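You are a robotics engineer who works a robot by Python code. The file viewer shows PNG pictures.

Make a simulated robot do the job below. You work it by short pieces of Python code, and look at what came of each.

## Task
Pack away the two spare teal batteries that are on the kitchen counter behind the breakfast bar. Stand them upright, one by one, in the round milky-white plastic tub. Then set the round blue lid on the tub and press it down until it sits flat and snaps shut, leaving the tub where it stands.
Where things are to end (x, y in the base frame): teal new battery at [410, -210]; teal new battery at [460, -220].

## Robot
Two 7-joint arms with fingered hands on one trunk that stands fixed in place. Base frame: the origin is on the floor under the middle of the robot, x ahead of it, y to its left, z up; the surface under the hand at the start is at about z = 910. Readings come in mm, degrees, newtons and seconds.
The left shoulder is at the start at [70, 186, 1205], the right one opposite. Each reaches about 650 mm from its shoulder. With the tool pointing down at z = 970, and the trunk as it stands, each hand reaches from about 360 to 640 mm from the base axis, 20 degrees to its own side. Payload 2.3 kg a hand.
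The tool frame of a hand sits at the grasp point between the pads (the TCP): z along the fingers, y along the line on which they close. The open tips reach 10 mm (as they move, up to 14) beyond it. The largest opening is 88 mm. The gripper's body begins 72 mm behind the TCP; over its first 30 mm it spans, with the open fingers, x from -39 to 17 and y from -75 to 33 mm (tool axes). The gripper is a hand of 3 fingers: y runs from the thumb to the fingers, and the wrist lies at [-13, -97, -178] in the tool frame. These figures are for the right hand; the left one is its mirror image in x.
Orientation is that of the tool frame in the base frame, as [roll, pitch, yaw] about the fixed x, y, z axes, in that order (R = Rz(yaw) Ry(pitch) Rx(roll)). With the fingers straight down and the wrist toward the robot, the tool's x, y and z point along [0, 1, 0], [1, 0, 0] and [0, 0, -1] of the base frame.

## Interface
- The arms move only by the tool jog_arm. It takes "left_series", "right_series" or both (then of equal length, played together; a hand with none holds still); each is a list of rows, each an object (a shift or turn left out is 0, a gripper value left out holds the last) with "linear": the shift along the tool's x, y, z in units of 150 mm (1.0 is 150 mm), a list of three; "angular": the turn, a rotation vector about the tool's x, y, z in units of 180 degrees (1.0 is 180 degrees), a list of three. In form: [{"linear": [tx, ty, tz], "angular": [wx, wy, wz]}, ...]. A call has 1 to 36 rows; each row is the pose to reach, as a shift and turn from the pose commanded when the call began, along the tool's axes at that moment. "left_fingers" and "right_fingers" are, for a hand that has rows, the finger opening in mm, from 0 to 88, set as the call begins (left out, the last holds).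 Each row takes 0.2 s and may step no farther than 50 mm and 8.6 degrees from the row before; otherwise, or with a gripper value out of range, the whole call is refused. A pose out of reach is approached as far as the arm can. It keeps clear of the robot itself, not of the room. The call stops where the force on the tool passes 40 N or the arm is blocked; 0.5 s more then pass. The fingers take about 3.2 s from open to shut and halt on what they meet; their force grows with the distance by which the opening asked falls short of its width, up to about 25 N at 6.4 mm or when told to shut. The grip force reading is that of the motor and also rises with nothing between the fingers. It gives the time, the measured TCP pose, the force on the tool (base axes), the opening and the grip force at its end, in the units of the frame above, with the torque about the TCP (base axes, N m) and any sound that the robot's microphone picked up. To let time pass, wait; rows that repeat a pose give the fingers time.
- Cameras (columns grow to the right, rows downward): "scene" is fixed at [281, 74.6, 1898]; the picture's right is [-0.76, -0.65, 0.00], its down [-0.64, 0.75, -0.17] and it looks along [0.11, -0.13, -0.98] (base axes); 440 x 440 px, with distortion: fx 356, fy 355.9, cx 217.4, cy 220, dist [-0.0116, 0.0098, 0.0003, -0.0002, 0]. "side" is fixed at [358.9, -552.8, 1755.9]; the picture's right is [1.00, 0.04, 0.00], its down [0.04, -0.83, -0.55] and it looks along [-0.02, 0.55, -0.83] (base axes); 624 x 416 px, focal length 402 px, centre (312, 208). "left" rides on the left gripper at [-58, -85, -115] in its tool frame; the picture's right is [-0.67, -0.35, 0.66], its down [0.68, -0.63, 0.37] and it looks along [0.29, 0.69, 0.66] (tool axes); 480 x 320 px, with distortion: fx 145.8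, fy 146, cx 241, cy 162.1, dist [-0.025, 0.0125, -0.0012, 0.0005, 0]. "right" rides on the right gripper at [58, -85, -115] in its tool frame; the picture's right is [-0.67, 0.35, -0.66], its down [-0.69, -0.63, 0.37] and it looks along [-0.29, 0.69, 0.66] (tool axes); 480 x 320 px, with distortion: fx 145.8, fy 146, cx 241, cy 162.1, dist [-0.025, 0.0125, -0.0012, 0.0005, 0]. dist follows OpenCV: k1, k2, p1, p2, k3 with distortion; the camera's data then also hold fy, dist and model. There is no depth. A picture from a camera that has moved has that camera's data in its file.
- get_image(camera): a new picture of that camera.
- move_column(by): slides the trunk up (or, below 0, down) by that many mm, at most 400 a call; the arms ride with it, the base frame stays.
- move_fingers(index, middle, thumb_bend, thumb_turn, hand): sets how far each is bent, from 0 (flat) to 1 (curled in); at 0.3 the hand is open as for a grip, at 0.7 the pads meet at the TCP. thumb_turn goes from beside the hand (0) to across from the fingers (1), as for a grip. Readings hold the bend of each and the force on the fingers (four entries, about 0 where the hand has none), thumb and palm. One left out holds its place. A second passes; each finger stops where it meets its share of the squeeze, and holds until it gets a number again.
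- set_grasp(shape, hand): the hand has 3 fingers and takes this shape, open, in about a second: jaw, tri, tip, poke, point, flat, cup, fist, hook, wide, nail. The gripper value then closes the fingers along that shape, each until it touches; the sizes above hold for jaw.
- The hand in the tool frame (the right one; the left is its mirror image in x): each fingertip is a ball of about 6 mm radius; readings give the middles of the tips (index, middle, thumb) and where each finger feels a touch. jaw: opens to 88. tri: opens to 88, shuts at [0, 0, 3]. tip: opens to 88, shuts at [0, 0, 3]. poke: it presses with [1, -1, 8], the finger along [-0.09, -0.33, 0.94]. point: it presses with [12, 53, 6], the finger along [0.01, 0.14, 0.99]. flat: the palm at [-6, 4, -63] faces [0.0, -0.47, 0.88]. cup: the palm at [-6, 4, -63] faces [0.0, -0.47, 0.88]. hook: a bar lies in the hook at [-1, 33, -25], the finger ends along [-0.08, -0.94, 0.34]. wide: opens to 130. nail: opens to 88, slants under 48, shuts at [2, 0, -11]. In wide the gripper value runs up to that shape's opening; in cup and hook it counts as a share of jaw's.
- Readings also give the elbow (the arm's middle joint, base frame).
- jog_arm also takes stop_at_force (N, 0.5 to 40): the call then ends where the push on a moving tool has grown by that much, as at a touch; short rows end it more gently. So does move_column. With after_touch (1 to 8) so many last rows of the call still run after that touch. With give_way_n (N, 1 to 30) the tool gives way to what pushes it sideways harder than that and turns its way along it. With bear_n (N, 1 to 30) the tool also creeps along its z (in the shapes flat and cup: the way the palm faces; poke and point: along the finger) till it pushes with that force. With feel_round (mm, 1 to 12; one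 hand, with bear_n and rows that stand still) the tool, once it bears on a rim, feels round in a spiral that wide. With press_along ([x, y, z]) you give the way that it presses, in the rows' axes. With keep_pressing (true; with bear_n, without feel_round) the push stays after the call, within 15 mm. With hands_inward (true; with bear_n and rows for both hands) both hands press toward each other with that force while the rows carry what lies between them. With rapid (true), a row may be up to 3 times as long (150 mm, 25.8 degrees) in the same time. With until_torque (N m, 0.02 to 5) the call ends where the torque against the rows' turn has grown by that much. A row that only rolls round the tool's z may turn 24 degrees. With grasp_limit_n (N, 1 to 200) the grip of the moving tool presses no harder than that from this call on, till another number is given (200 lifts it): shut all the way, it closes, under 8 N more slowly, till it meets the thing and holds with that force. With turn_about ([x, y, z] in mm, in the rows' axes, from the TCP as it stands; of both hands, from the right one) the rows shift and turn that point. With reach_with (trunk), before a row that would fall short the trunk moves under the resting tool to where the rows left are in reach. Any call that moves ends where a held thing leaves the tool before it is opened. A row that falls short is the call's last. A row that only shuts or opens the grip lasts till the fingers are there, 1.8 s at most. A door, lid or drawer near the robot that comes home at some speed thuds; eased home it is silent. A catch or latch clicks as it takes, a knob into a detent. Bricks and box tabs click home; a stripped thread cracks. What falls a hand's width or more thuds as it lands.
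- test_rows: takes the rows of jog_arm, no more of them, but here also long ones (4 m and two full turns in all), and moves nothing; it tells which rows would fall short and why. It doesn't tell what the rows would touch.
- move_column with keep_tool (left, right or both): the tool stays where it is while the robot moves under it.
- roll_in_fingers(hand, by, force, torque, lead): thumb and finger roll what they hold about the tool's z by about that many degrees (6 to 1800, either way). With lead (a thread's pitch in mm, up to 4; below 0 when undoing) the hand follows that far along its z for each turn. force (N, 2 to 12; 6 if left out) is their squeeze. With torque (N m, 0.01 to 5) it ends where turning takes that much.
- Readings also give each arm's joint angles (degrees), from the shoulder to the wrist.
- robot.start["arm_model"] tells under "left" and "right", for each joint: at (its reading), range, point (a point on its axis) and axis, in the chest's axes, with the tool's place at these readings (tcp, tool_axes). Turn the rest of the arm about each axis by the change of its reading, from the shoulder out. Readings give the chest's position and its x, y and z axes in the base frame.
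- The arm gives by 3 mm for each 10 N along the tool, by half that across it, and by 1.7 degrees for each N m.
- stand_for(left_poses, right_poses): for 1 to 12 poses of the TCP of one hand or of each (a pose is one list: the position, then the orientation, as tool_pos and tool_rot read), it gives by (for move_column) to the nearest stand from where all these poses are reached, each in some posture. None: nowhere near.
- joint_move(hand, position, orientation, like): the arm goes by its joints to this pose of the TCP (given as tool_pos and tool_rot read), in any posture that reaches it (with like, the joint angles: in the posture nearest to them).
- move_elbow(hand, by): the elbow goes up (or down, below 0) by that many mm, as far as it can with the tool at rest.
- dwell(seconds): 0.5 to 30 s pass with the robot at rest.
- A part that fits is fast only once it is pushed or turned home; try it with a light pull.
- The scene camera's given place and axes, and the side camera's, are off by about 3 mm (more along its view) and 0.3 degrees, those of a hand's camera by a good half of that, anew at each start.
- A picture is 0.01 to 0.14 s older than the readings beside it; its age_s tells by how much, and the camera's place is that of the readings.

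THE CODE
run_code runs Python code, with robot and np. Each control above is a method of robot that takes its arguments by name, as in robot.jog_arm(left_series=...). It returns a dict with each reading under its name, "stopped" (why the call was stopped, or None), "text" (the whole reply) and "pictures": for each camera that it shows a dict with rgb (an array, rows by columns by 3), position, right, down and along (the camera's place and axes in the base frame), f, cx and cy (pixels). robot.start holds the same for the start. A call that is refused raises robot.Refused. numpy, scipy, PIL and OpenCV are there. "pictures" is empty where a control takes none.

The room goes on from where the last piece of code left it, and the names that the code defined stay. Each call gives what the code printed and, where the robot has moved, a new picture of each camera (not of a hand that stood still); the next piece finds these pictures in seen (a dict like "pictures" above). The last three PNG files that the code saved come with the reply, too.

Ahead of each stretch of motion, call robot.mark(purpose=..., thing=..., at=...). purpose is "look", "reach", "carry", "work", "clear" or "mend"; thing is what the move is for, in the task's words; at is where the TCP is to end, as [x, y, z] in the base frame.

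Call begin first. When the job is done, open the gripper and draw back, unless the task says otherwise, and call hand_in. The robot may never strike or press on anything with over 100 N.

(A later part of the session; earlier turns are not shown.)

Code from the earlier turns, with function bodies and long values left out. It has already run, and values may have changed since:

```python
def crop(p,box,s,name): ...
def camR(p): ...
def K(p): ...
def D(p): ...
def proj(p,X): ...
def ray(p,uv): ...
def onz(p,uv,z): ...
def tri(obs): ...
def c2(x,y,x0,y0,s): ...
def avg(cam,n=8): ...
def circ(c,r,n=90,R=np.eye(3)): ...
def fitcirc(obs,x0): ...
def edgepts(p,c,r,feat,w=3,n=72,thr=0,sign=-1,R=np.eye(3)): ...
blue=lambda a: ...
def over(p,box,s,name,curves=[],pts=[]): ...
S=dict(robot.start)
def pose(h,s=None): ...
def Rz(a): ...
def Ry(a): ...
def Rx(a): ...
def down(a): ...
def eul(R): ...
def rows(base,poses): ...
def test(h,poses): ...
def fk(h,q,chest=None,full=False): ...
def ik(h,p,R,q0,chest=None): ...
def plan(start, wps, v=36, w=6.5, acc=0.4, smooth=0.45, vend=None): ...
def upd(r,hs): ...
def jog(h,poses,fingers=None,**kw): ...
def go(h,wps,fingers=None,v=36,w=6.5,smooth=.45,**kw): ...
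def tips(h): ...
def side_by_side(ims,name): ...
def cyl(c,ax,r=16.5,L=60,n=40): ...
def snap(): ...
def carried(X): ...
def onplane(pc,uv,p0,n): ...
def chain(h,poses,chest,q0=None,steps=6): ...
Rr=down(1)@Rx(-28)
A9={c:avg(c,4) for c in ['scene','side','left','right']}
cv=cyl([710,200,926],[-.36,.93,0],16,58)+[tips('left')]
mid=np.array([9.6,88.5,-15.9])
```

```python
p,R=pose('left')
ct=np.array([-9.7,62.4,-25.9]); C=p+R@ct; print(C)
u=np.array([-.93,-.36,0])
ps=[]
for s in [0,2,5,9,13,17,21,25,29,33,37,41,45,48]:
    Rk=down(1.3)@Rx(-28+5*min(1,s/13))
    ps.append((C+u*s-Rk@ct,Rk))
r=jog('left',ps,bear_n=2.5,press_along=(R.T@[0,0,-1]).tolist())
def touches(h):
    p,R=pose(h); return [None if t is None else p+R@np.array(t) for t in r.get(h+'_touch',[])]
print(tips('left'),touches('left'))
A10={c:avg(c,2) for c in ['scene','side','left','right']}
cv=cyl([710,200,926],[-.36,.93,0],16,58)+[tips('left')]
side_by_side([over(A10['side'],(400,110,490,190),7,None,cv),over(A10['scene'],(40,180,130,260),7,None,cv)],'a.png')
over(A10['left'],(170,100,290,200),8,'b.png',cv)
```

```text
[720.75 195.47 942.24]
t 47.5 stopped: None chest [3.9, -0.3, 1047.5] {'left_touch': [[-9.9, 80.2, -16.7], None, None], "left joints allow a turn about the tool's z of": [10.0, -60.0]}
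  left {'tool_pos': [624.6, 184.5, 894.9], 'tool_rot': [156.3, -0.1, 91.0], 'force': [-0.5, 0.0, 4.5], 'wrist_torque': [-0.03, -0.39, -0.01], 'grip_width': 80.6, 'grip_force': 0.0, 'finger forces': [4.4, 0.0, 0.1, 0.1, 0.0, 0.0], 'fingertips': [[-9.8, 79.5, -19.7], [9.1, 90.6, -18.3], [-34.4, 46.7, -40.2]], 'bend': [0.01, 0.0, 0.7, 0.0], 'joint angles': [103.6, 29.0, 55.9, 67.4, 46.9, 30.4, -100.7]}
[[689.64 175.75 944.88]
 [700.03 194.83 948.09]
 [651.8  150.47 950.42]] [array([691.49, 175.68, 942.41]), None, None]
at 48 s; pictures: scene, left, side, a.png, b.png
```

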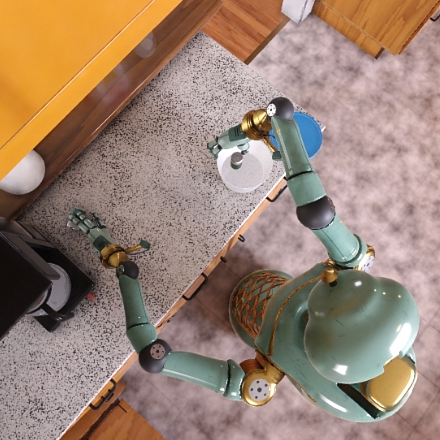

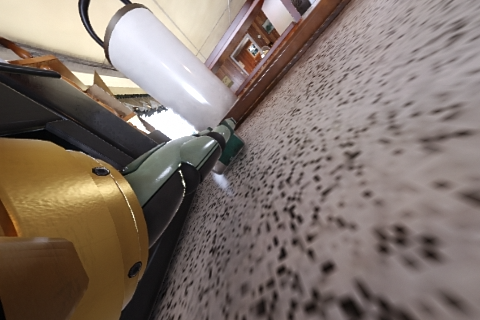

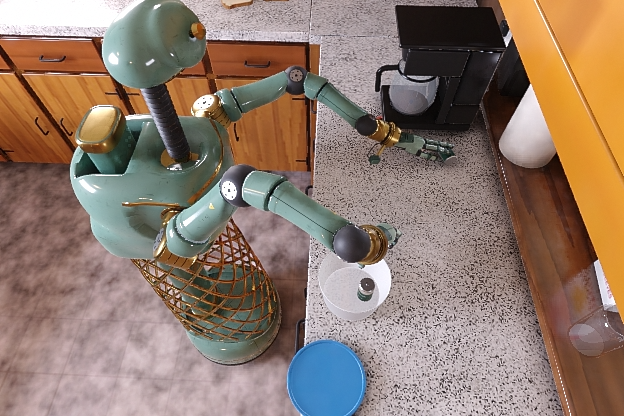

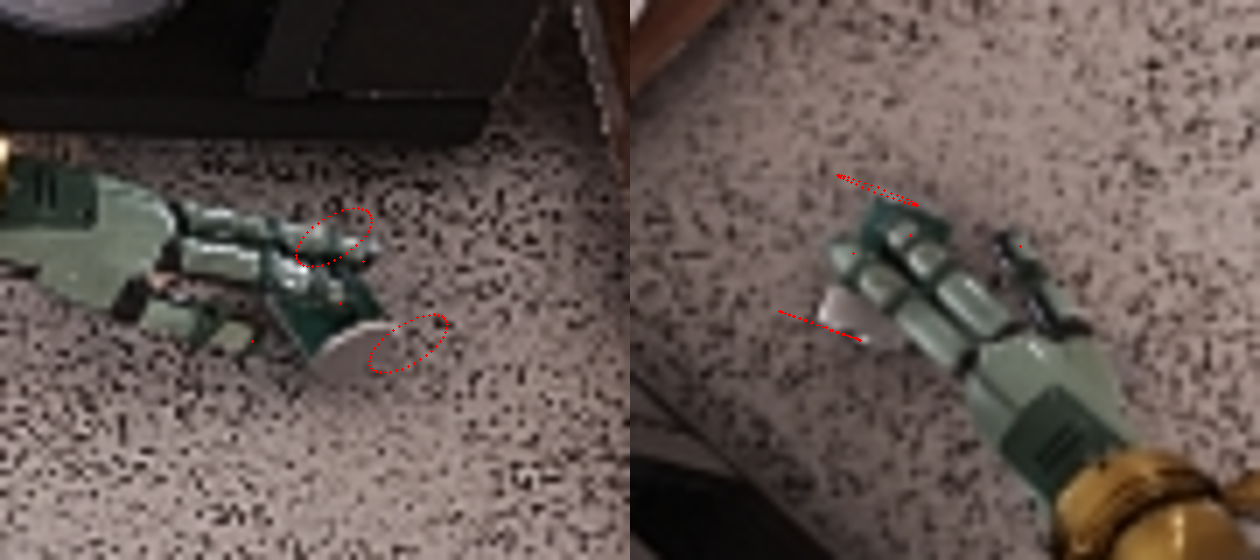

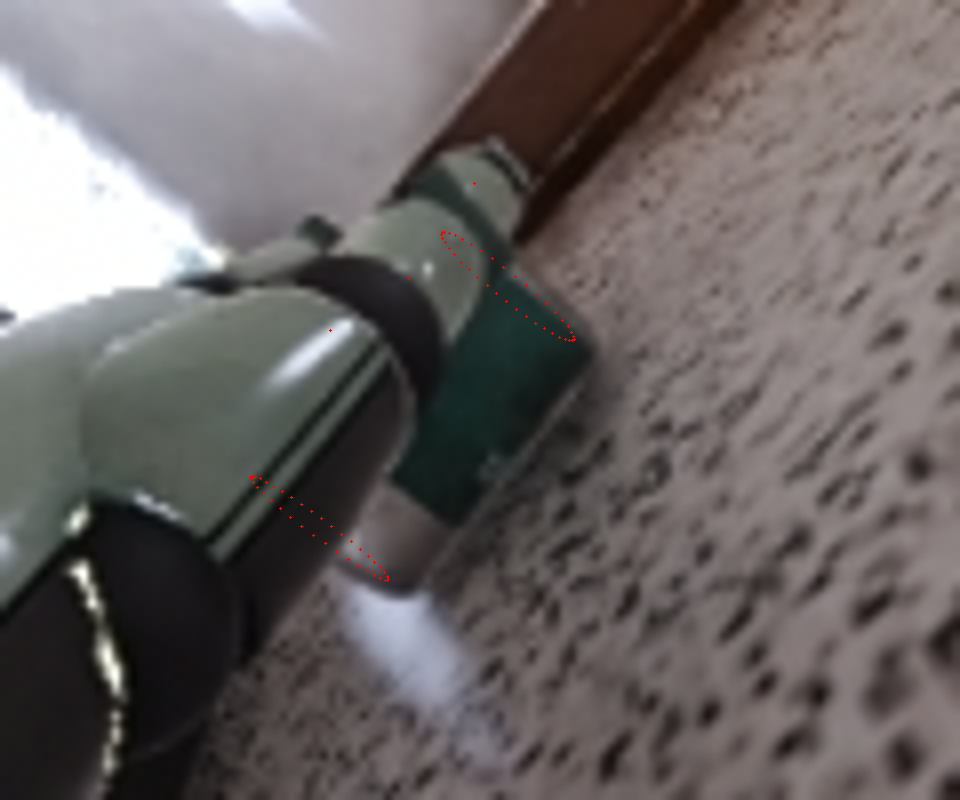

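```python
p,R=pose('left')
Rh=down(3)@Rx(-26); hk=np.array([1.5,43,3.])
ps=[(p+[0,0,z],R) for z in (1,2.5,5)]
ps+=plan(ps[-1],[(p+[3,1,30],R),(np.array([715,201,960])-Rh@hk,Rh)],v=20)
r=jog('left',ps)
r=upd(robot.move_fingers(index=.36,middle=.36,hand='left'),['left'])
print(tips('left'))
A11={c:avg(c,3) for c in ['scene','side','left','right']}
cv=cyl([687,191,926],[-.36,.93,0],16,58)+[tips('left')]
side_by_side([over(A11['side'],(400,110,490,190),7,None,cv),over(A11['scene'],(40,180,130,260),7,None,cv)],'a.png')
over(A11['left'],(180,110,300,210),8,'b.png',cv)
```

```text
t 49.8 stopped: None chest [6.5, 0.8, 1047.5] {"left joints allow a turn about the tool's z of": [0.0, -10.0]}
  left {'tool_pos': [679.6, 197.5, 938.3], 'tool_rot': [155.1, 0.5, 93.0], 'force': [-1.1, 0.0, -0.5], 'wrist_torque': [0.01, -0.03, 0.0], 'grip_width': 0.1, 'grip_force': 0.1, 'finger forces': [0.1, 0.0, 0.0, 0.0, 0.1, 0.0], 'fingertips': [[-9.0, 81.0, -20.4], [9.1, 90.6, -18.3], [-34.4, 46.7, -40.2]], 'bend': [0.0, 0.0, 0.7, 0.0], 'joint angles': [96.2, 11.4, 65.8, 21.1, 92.8, 27.4, -156.0]}
t 51.2 stopped: None chest [6.5, 0.9, 1047.5] {'left_mean force': [0.24, 0.33, 0.02], 'right_mean force': [-0.16, -0.13, 0.14]}
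  left {'tool_pos': [679.7, 197.7, 938.2], 'tool_rot': [155.0, 0.4, 92.9], 'force': [-0.9, 0.8, -0.2], 'wrist_torque': [0.01, 0.0, 0.0], 'grip_width': 32.5, 'grip_force': 0.0, 'finger forces': [0.0, 0.1, 0.1, 0.0, 0.1, 0.0], 'fingertips': [[-6.0, 60.1, -3.0], [10.1, 66.0, 2.5], [-34.4, 46.7, -40.2]], 'bend': [0.23, 0.18, 0.73, 0.08], 'joint angles': [96.3, 11.4, 65.7, 21.1, 92.6, 27.4, -155.8]}
[[733.13 194.6  966.36]
 [739.97 211.05 963.76]
 [706.72 165.02 994.61]]
at 51 s; pictures: scene, left, side, a.png, b.png
```

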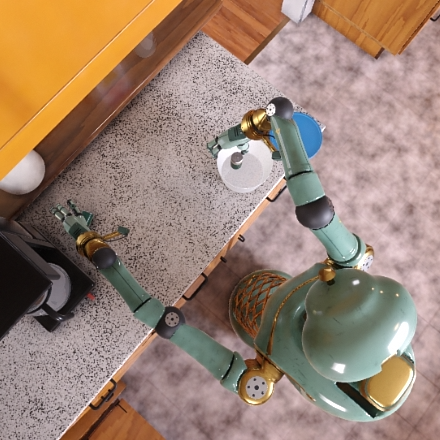

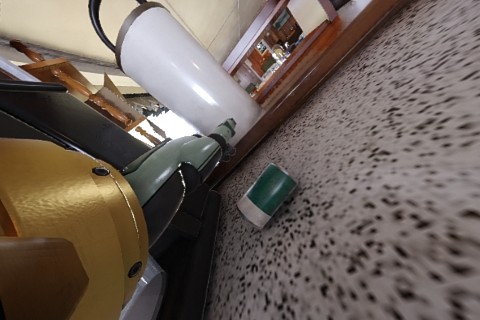

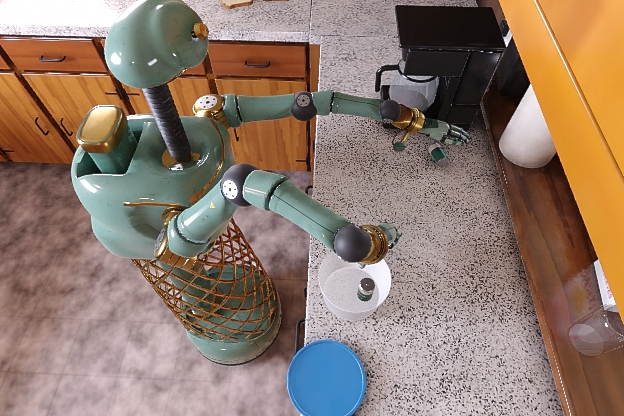

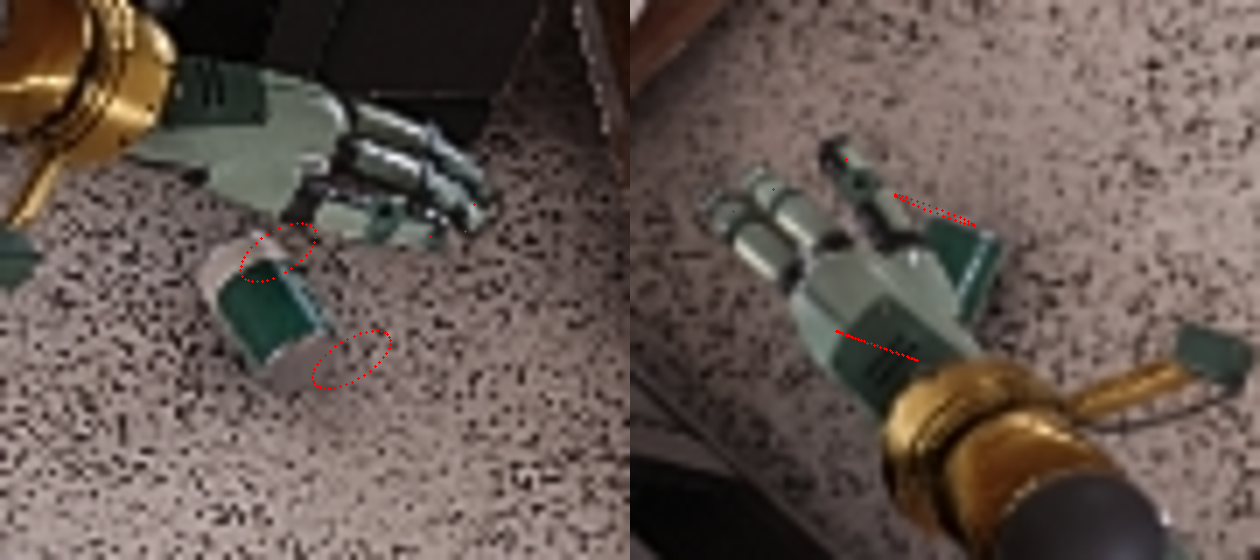

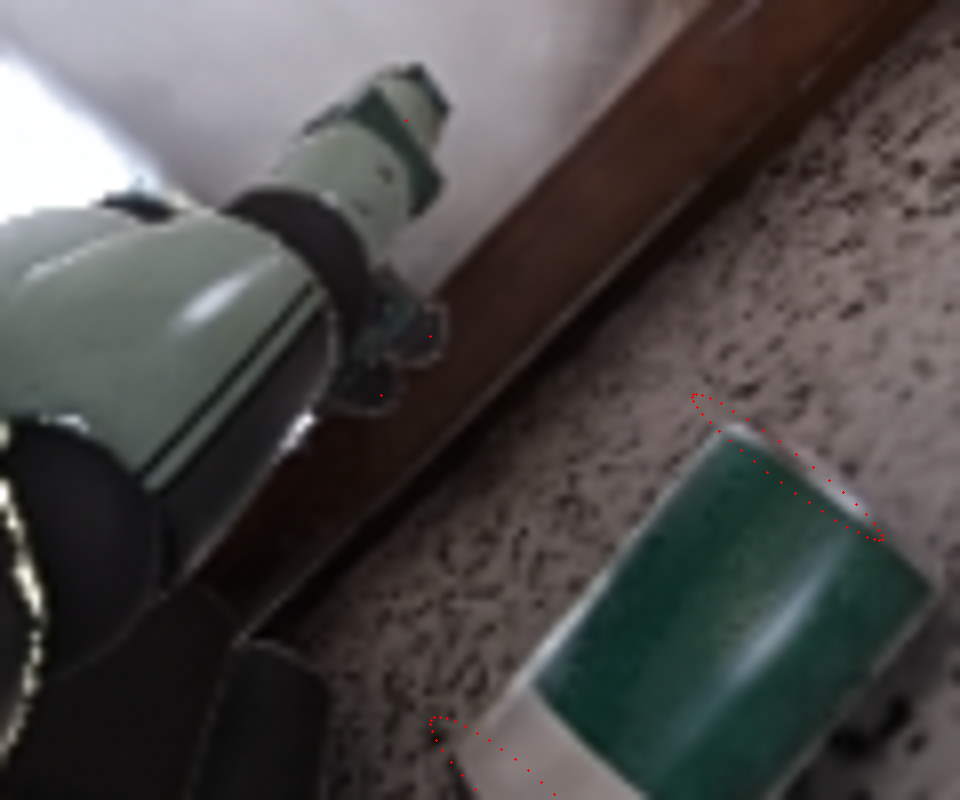

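```python
A11={c:avg(c,3) for c in ['scene','side','left','right']}
cv=cyl([667,183,926],[-.36,.93,0],16,58)+[tips('left')]
side_by_side([over(A11['side'],(400,110,490,190),7,None,cv),over(A11['scene'],(40,180,130,260),7,None,cv)],'a.png')
over(A11['left'],(190,110,320,240),8,'b.png',cv)
```

```text
at 51 s; pictures: a.png, b.png
```

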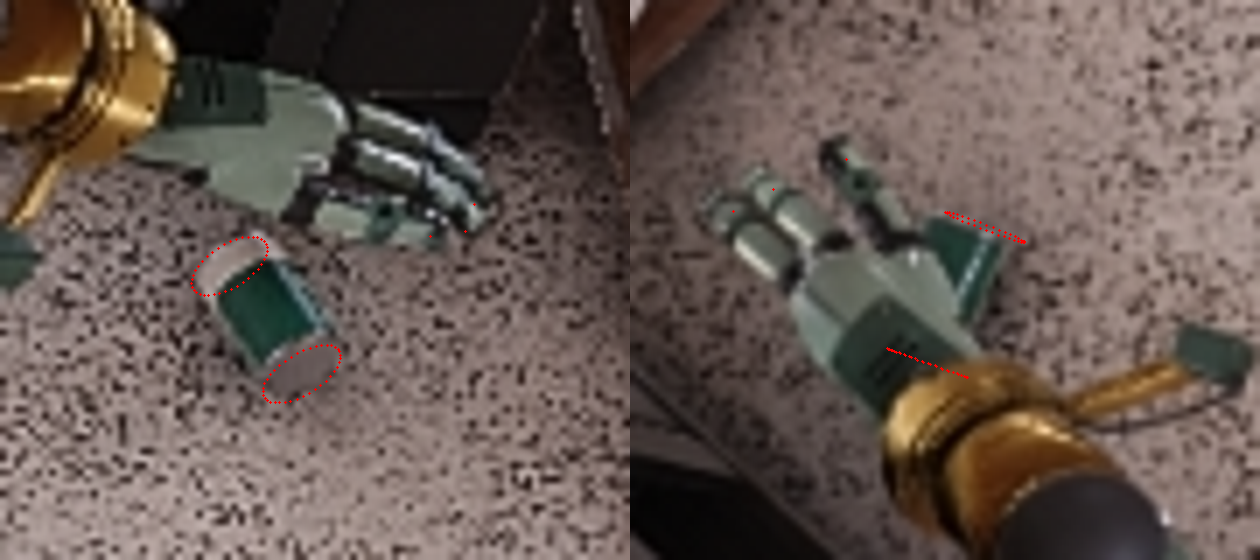

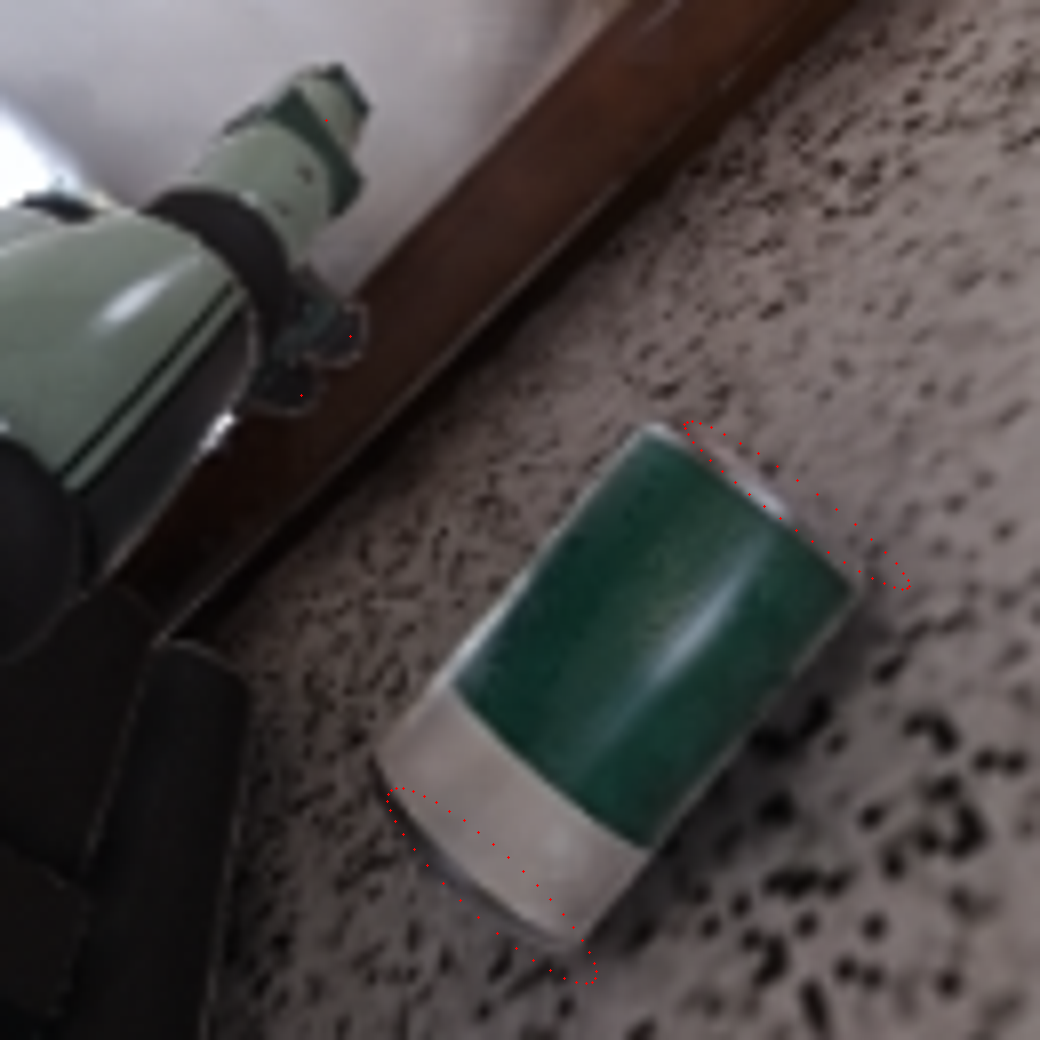

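```python
Rh=down(14)@Rx(-22)
w=[(np.array([699,197,952])-Rh@hk,Rh),(np.array([698,196,925])-Rh@hk,Rh)]
print(test('left',w))
r=go('left',w,v=16,w=5)
print(tips('left'),touches('left'))
```

```text
every row is in reach
left fingertips at the last pose, as now bent (base frame): [[710.0, 193.0, 938.0], [713.0, 210.0, 936.0], [691.0, 159.0, 968.0]]
7 rows
t 53.9 stopped: None chest [6.4, 0.8, 1047.5] {"left joints allow a turn about the tool's z of": [20.0, -20.0]}
  left {'tool_pos': [655.8, 185.9, 912.9], 'tool_rot': [158.0, 0.0, 103.9], 'force': [-1.2, 0.0, 0.0], 'wrist_torque': [-0.01, 0.02, 0.01], 'grip_width': 37.1, 'grip_force': 0.0, 'finger forces': [0.1, 0.0, 0.1, 0.0, 0.1, 0.0], 'fingertips': [[-4.5, 44.0, 4.5], [8.5, 43.5, 3.2], [-34.4, 46.7, -40.2]], 'bend': [0.36, 0.36, 0.73, 0.19], 'joint angles': [104.2, 12.9, 48.1, 45.1, 69.8, 36.1, -107.3]}
[[698.12 191.74 925.21]
 [694.07 204.13 926.23]
 [691.48 159.29 967.67]] []
at 54 s; pictures: scene, left, side
```

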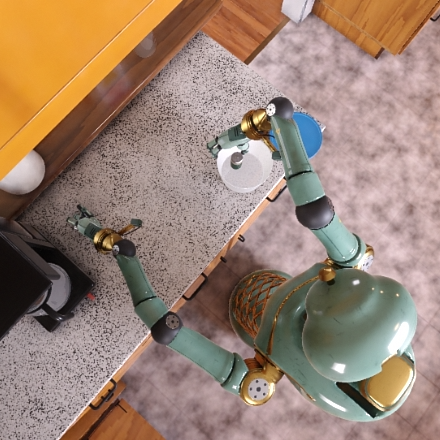

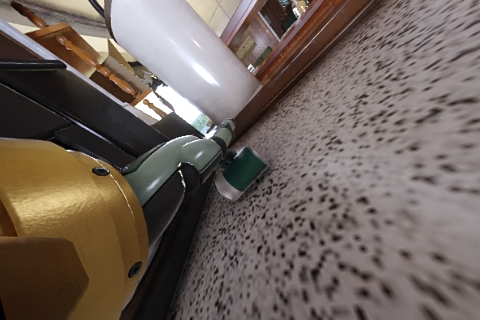

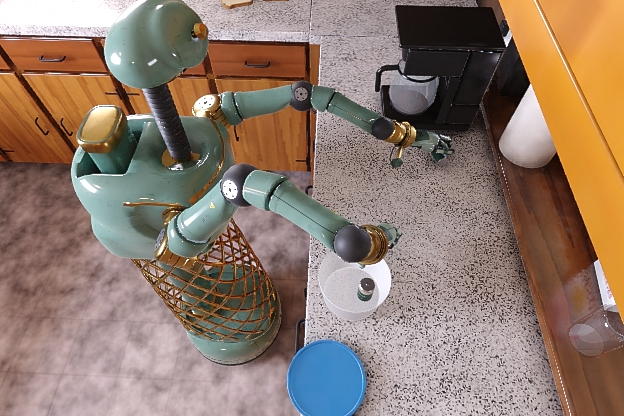

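```python
T0=np.array([696,196,925.])
R1=down(21)@Rx(-16);R2=down(21)@Rx(-12)
r=go('left',[(T0+u*30-R1@hk,R1),(T0+u*95-R2@hk,R2)],v=5,w=2,stop_at_force=7)
print(tips('left'),touches('left'))
```

```text
22 rows
t 59.4 stopped: None chest [6.1, 0.7, 1047.5] {"left joints allow a turn about the tool's z of": [40.0, -40.0]}
  left {'tool_pos': [568.4, 144.3, 919.0], 'tool_rot': [167.9, 0.1, 111.0], 'force': [0.4, 1.2, -0.1], 'wrist_torque': [0.0, 0.02, 0.02], 'grip_width': 36.7, 'grip_force': 0.1, 'finger forces': [0.1, 0.1, 0.0, 0.1, 0.1, 0.0], 'fingertips': [[-4.8, 42.3, 2.8], [8.8, 42.6, 2.1], [-34.4, 46.7, -40.2]], 'bend': [0.36, 0.36, 0.73, 0.19], 'joint angles': [118.7, 16.0, 47.9, 77.0, 72.1, 56.5, -88.5]}
[[609.28 154.86 925.14]
 [604.54 167.61 925.86]
 [615.46 125.61 968.16]] []
at 59 s; pictures: scene, left, side
```

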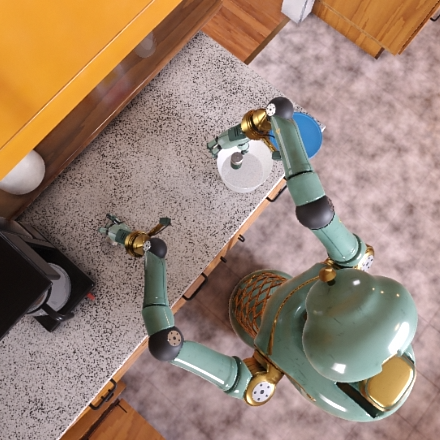

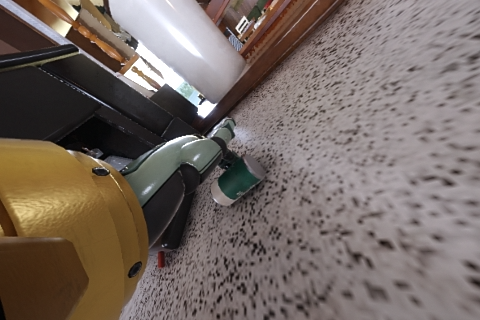

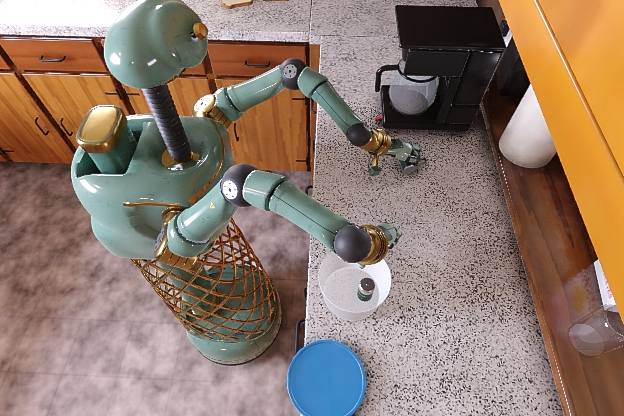

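```python
p,R=pose('left')
Rp=down(15)@Ry(-45)
r=go('left',[(p+[6,2,32],R),([582,156,985],Rp)],v=20,w=7)
r=upd(robot.set_grasp(shape='jaw',hand='left'),['left'])
A12={c:avg(c,3) for c in ['scene','side','left','right']}
cv=cyl([585,152,927],[-.2,.98,0],16,58)+[tips('left')]
side_by_side([over(A12['side'],(375,125,445,195),9,None,cv),over(A12['scene'],(80,200,150,270),9,None,cv)],'a.png')
over(A12['left'],(190,110,320,240),8,'b.png',cv)
```

```text
11 rows
t 62.6 stopped: None chest [6.8, 2.1, 1046.1] {"left joints allow a turn about the tool's z of": [20.0, -50.0]}
  left {'tool_pos': [582.4, 153.9, 984.6], 'tool_rot': [-179.9, 44.7, 105.4], 'force': [0.0, -0.3, 0.0], 'wrist_torque': [-0.01, 0.02, -0.02], 'grip_width': 36.7, 'grip_force': 0.1, 'finger forces': [0.0, 0.1, 0.0, 0.0, 0.0, 0.0], 'fingertips': [[-4.8, 42.3, 2.8], [8.8, 42.6, 2.1], [-34.4, 46.7, -40.2]], 'bend': [0.36, 0.36, 0.73, 0.19], 'joint angles': [108.6, 42.8, 72.4, 69.5, 108.8, 34.9, -126.9]}
t 63.5 stopped: None chest [6.9, 2.1, 1046.1] {}
  left {'tool_pos': [582.5, 154.0, 984.4], 'tool_rot': [-179.9, 44.7, 105.4], 'force': [0.3, 0.3, 0.1], 'wrist_torque': [-0.03, -0.01, -0.01], 'grip_width': 81.9, 'grip_force': 0.1, 'finger forces': [0.0, 0.2, 0.0, 0.0, 0.0, 0.0], 'fingertips': [[-4.9, 48.6, 2.6], [9.7, 49.9, 3.3], [-8.2, -43.1, 3.1]], 'bend': [0.31, 0.3, 0.18, 0.9], 'joint angles': [108.6, 42.8, 72.4, 69.5, 108.8, 34.9, -127.0]}
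at 64 s; pictures: scene, left, side, a.png, b.png
```

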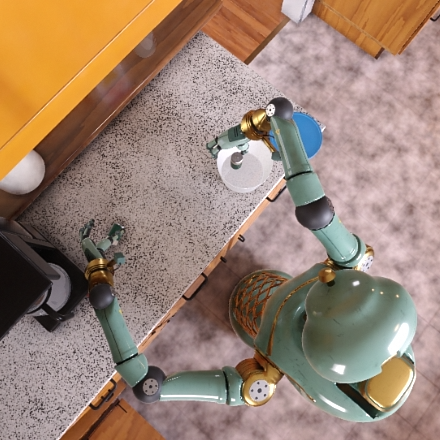

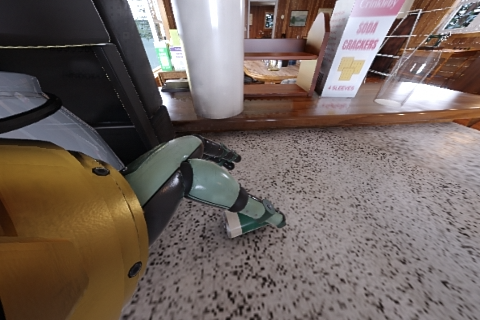

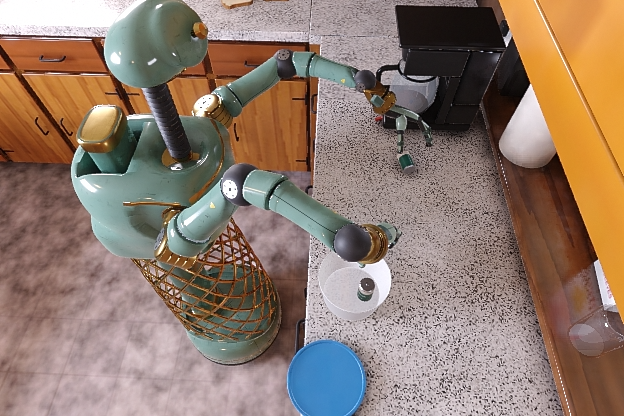

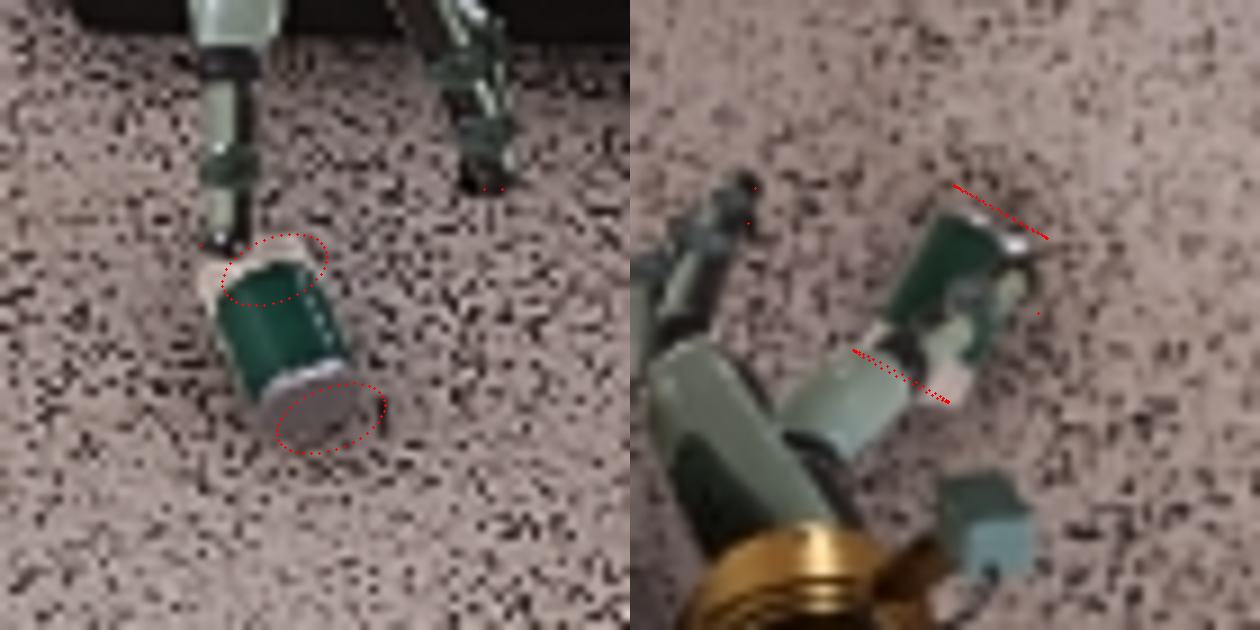

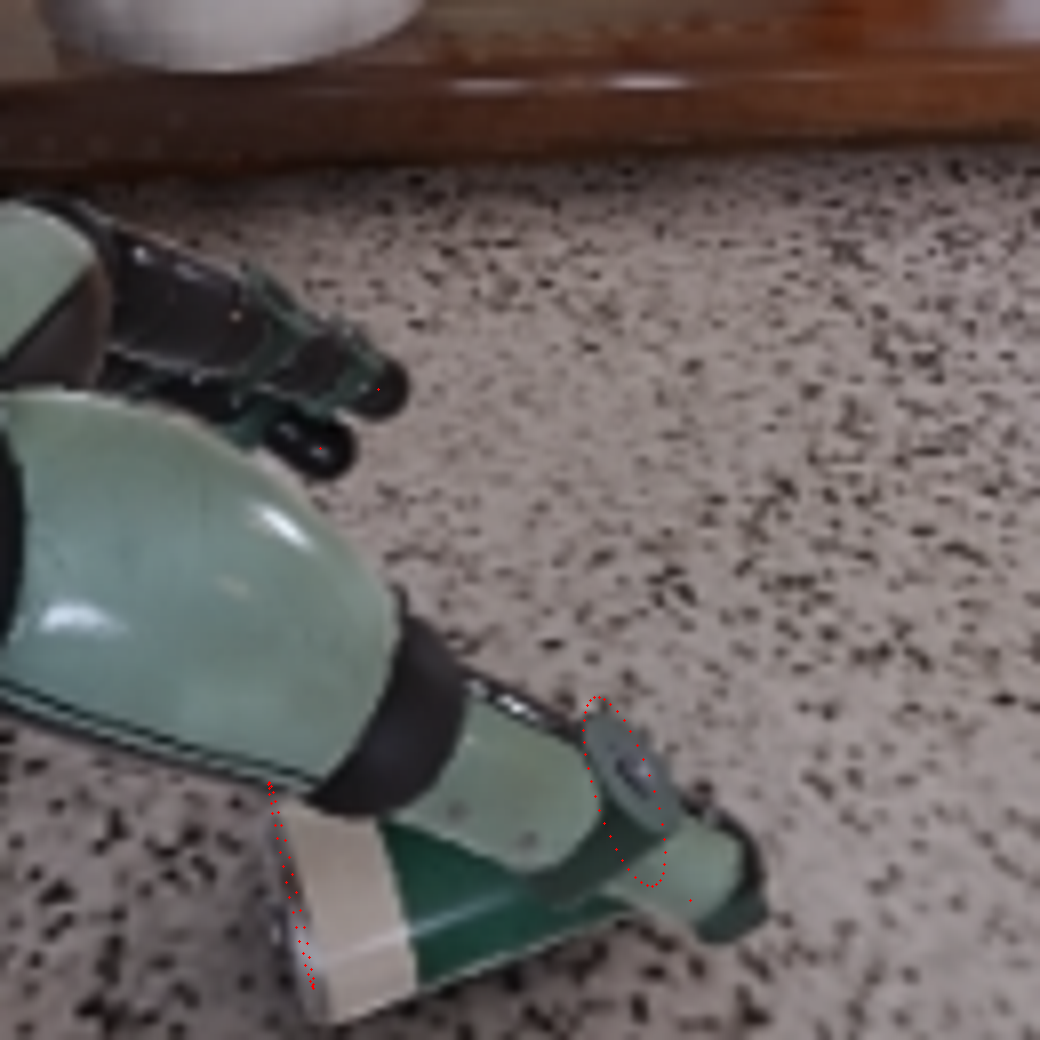

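```python
bc=np.array([581.8,153.3,926.5]); ax=Rz(14)@[0,1,0]
Rp=down(14)@Ry(-45)
tp=bc+3*ax+[0,0,2.3]+Rp[:,1]*1
robot.mark(purpose='mend',thing='fallen teal battery',at=tp.round().tolist())
r=go('left',[(tp+[0,0,3],Rp)],fingers=56,v=12)
print(tp,tips('left'))
A13={c:avg(c,3) for c in ['scene','side','left','right']}
cv=cyl(bc,ax,16,58)+[tips('left')]
side_by_side([over(A13['side'],(375,125,445,195),9,None,cv),over(A13['scene'],(80,200,150,270),9,None,cv)],'a.png')
over(A13['left'],(190,130,300,240),9,'b.png',cv)
```

```text
7 rows
t 65.2 stopped: None chest [7.0, 2.2, 1046.1] {"left joints allow a turn about the tool's z of": [20.0, -60.0]}
  left {'tool_pos': [581.3, 158.4, 931.3], 'tool_rot': [-179.9, 45.3, 104.3], 'force': [-0.2, 1.0, -0.4], 'wrist_torque': [-0.01, -0.04, 0.02], 'grip_width': 55.2, 'grip_force': 0.0, 'finger forces': [0.0, 0.1, 0.1, 0.1, 0.1, 0.0], 'fingertips': [[-4.4, 34.2, 3.4], [9.5, 34.3, 2.2], [0.2, -35.1, 1.5]], 'bend': [0.45, 0.44, 0.45, 0.99], 'joint angles': [100.2, 44.3, 72.8, 70.3, 108.8, 27.3, -131.3]}
[582.04 156.45 928.8 ] [[615.81 161.46 931.99]
 [613.28 171.79 922.96]
 [547.5  148.88 930.15]]
at 65 s; pictures: scene, left, side, a.png, b.png
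```

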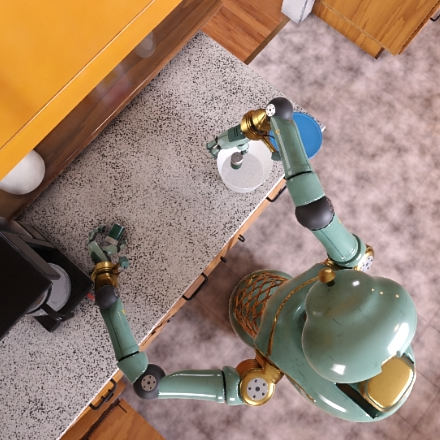

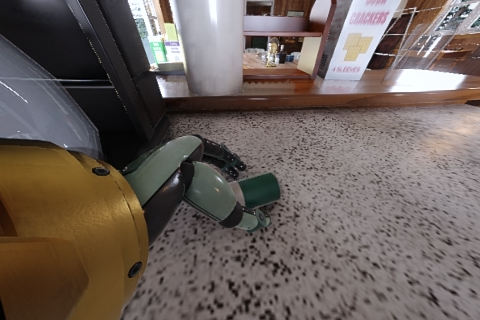

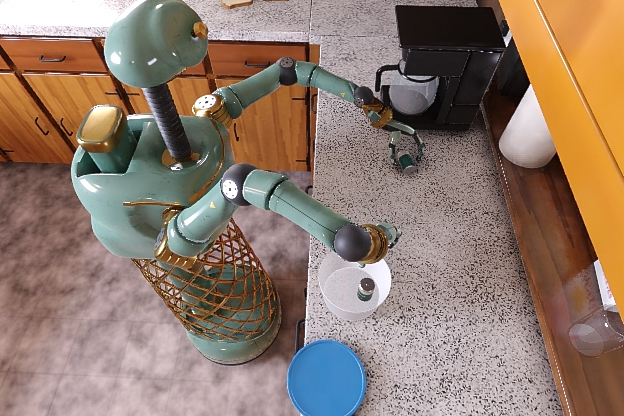

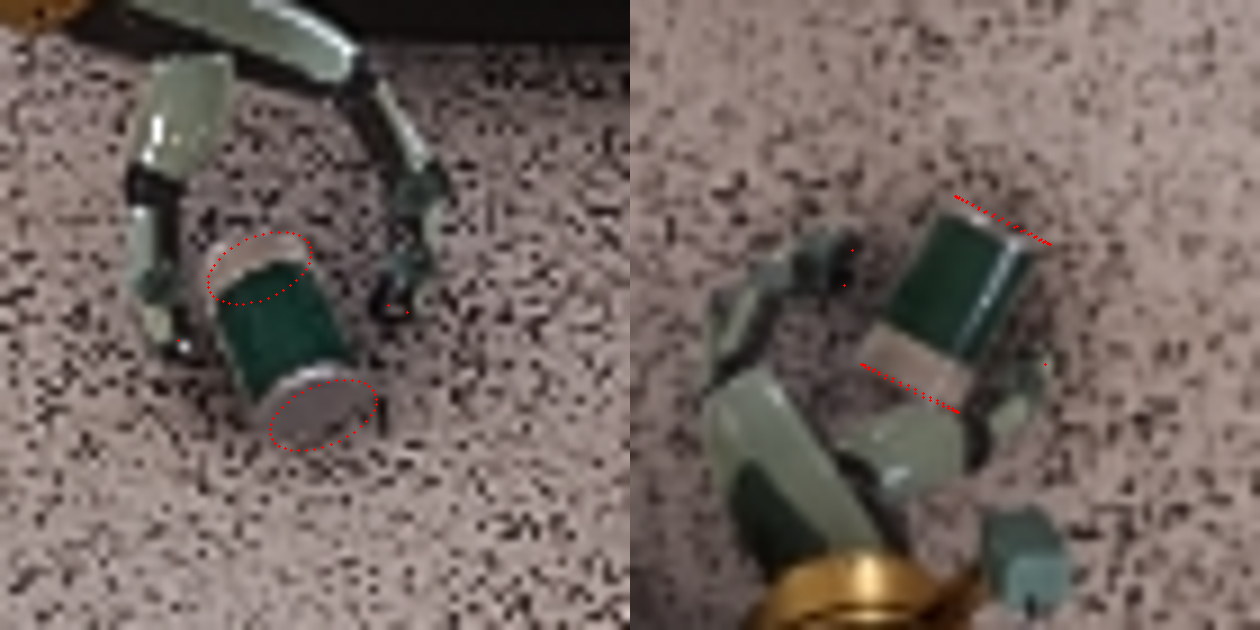

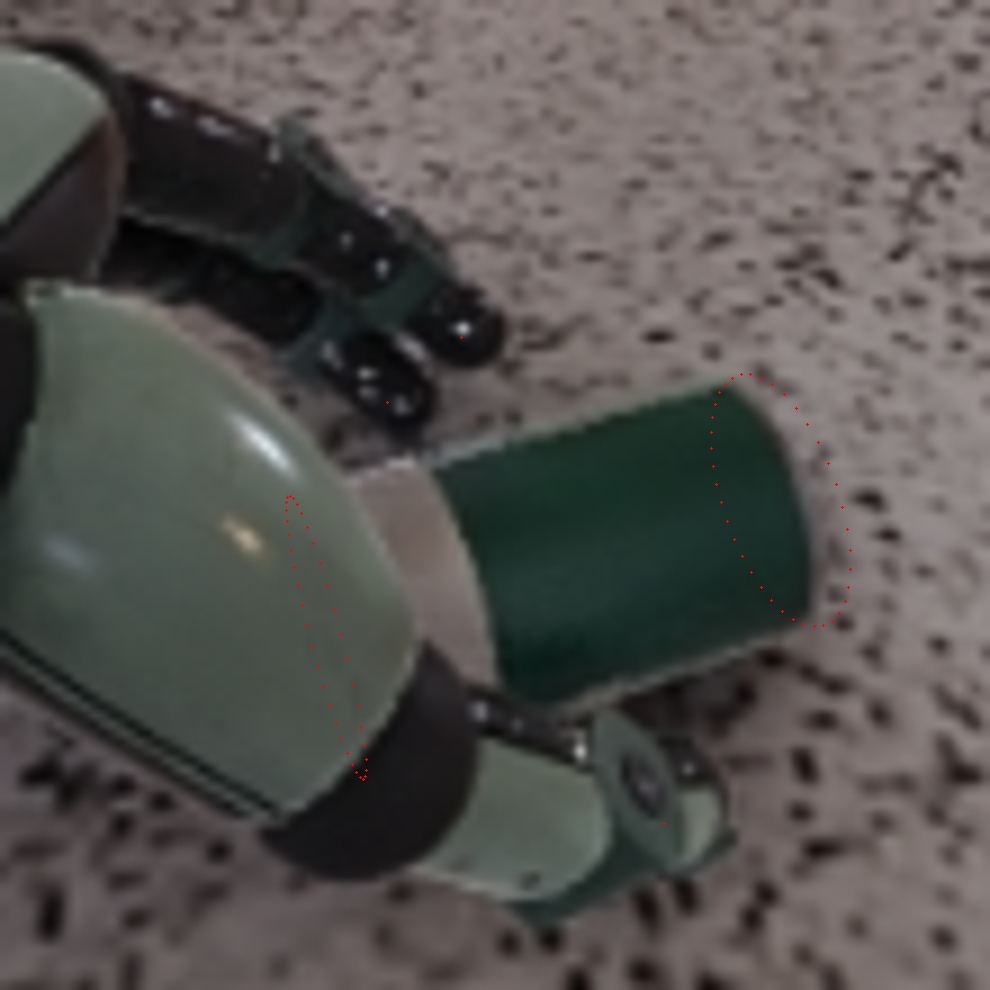

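```python
tp2=np.array([581.5,157,929.0])
r=jog('left',[(tp2,Rp)]*9,fingers=0,grasp_limit_n=10)
print(tips('left'),touches('left'))
C0=avg('left',3); gpL=pose('left')
ff=S['left_finger forces']
if ff[4]>5 and min(ff[:2])>1:
    p,R=pose('left')
    r=jog('left',[(p+[0,0,z],R) for z in (1,3,6,9,12,12)])
    print(tips('left'),touches('left'))
C1=avg('left',3)
side_by_side([over(c,(205,145,300,240),7,None) for c in (C0,C1)],'a.png')
```

```text
t 67.3 stopped: None chest [7.0, 2.2, 1046.1] {'left_mean force': [-0.22, -0.33, -0.02], 'left_touch': [[-5.1, 11.4, 4.1], [7.4, 10.5, 2.0], [0.0, -20.3, 2.2]], 'right_mean force': [0.01, 0.1, 0.07], "left joints allow a turn about the tool's z of": [20.0, -60.0]}
  left {'tool_pos': [582.4, 157.4, 928.8], 'tool_rot': [179.9, 44.7, 103.5], 'force': [-0.2, -1.2, -0.6], 'wrist_torque': [-0.03, -0.01, -0.05], 'grip_width': 24.7, 'grip_force': 10.2, 'finger forces': [6.7, 3.0, 0.0, 0.1, 10.1, 0.1], 'fingertips': [[-5.1, 14.2, 4.1], [10.0, 15.3, 3.4], [-0.8, -24.8, 2.4]], 'bend': [0.62, 0.62, 0.55, 1.0], 'joint angles': [99.9, 43.8, 73.0, 69.8, 108.9, 27.7, -132.2]}
[[597.73 154.4  929.49]
 [596.18 165.58 919.37]
 [558.82 149.39 927.63]] [array([595.01, 153.75, 929.49]), array([591.71, 163.61, 922.19]), array([563.03, 151.13, 927.21])]
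t 68.7 stopped: None chest [7.3, 2.3, 1046.1] {'left_touch': [[-4.6, 10.9, 4.4], [9.4, 10.7, 1.7], [1.0, -20.9, 1.6]], "left joints allow a turn about the tool's z of": [20.0, -60.0]}
  left {'tool_pos': [581.3, 156.0, 940.1], 'tool_rot': [179.7, 44.6, 103.3], 'force': [0.1, -0.5, -1.4], 'wrist_torque': [0.0, -0.01, -0.01], 'grip_width': 23.4, 'grip_force': 10.0, 'finger forces': [7.1, 3.6, 0.0, 0.0, 10.5, 0.0], 'fingertips': [[-5.1, 14.2, 4.1], [9.7, 14.3, 2.4], [0.8, -24.8, 2.5]], 'bend': [0.62, 0.62, 0.55, 1.0], 'joint angles': [101.6, 43.9, 73.3, 69.9, 109.0, 29.4, -131.6]}
[[596.63 152.99 940.81]
 [594.02 164.43 931.63]
 [557.47 149.06 937.67]] [array([593.38, 152.36, 940.24]), array([590.45, 163.85, 932.33]), array([561.08, 150.72, 938.18])]
at 69 s; pictures: scene, left, side, a.png
```

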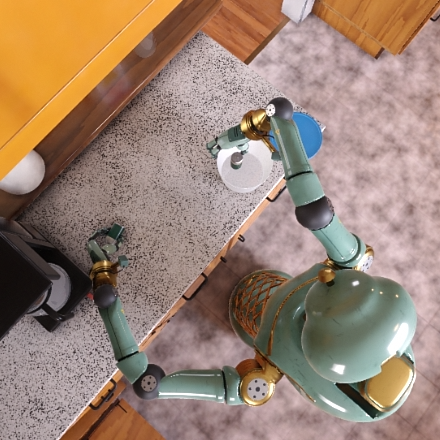

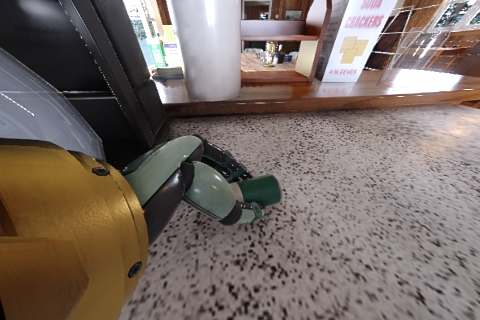

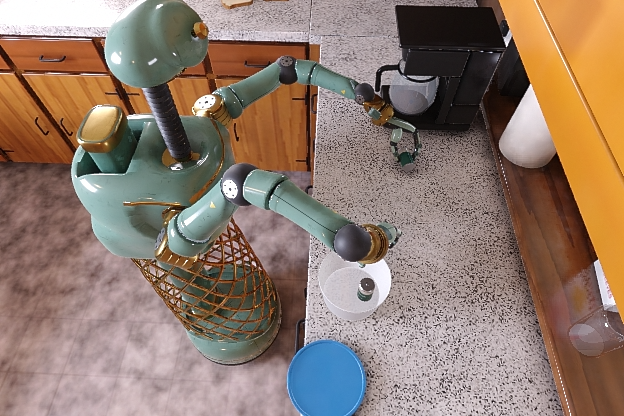

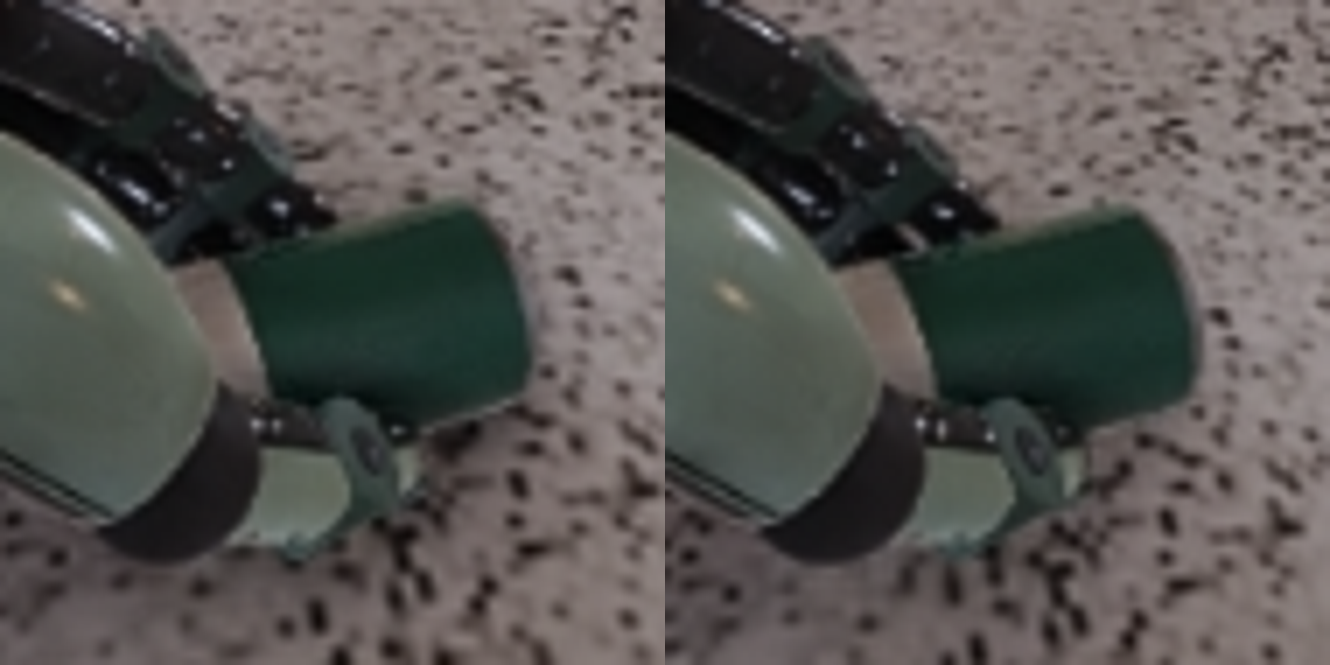

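```python
robot.mark(purpose='mend',thing='fallen teal battery',at=[505,25,943])
w=[([572,142,955],down(9)@Ry(-34)),([545,90,960],down(-6)@Ry(0)),([505,25,956],down(-25)@Ry(44))]
print(test('left',w))
r=go('left',w,v=16,w=6)
A14={c:avg(c,3) for c in ['scene','side','left','right']}
p,R=pose('left')
def carried(X): return (X-gpL[0])@gpL[1]@R.T+p
cv=[carried(c) for c in cyl([578.5,152.5,926.5],ax,16,58)]+[tips('left')]
print(cv[0][:-1].mean(0),cv[1][:-1].mean(0))
def around(pc,X,h=35):
    u=proj(pc,X)[0].round().astype(int); return (u[0]-h,u[1]-h,u[0]+h,u[1]+h)
side_by_side([over(A14[c],around(A14[c],p,25),12,None,cv) for c in ('side','scene')],'a.png')
side_by_side([over(A14[c],around(A14[c],p,45),7,None,cv) for c in ('left','right')],'b.png')
```

```text
every row is in reach
left fingertips at the last pose, as now bent (base frame): [[518.0, 19.0, 951.0], [522.0, 28.0, 962.0], [484.0, 38.0, 957.0]]
19 rows
t 73.7 stopped: None chest [5.0, -1.3, 1046.1] {'left_touch': [[-4.4, 10.9, 4.3], [7.5, 10.5, 2.2], [-0.4, -20.8, 1.7]], "left joints allow a turn about the tool's z of": [20.0, -30.0]}
  left {'tool_pos': [505.1, 24.9, 956.0], 'tool_rot': [179.8, -43.8, 65.2], 'force': [-0.3, -0.5, -1.2], 'wrist_torque': [-0.02, -0.01, -0.03], 'grip_width': 23.3, 'grip_force': 9.9, 'finger forces': [7.1, 3.5, 0.0, 0.1, 10.5, 0.0], 'fingertips': [[-5.1, 14.2, 4.1], [9.7, 14.3, 2.4], [-0.8, -25.1, 2.0]], 'bend': [0.62, 0.62, 0.55, 1.0], 'joint angles': [126.4, -8.2, 53.8, 78.3, 78.6, 68.9, -131.9]}
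[501.49  28.16 923.09] [501.61  29.78 981.07]
at 74 s; pictures: scene, left, side, a.png, b.png
```

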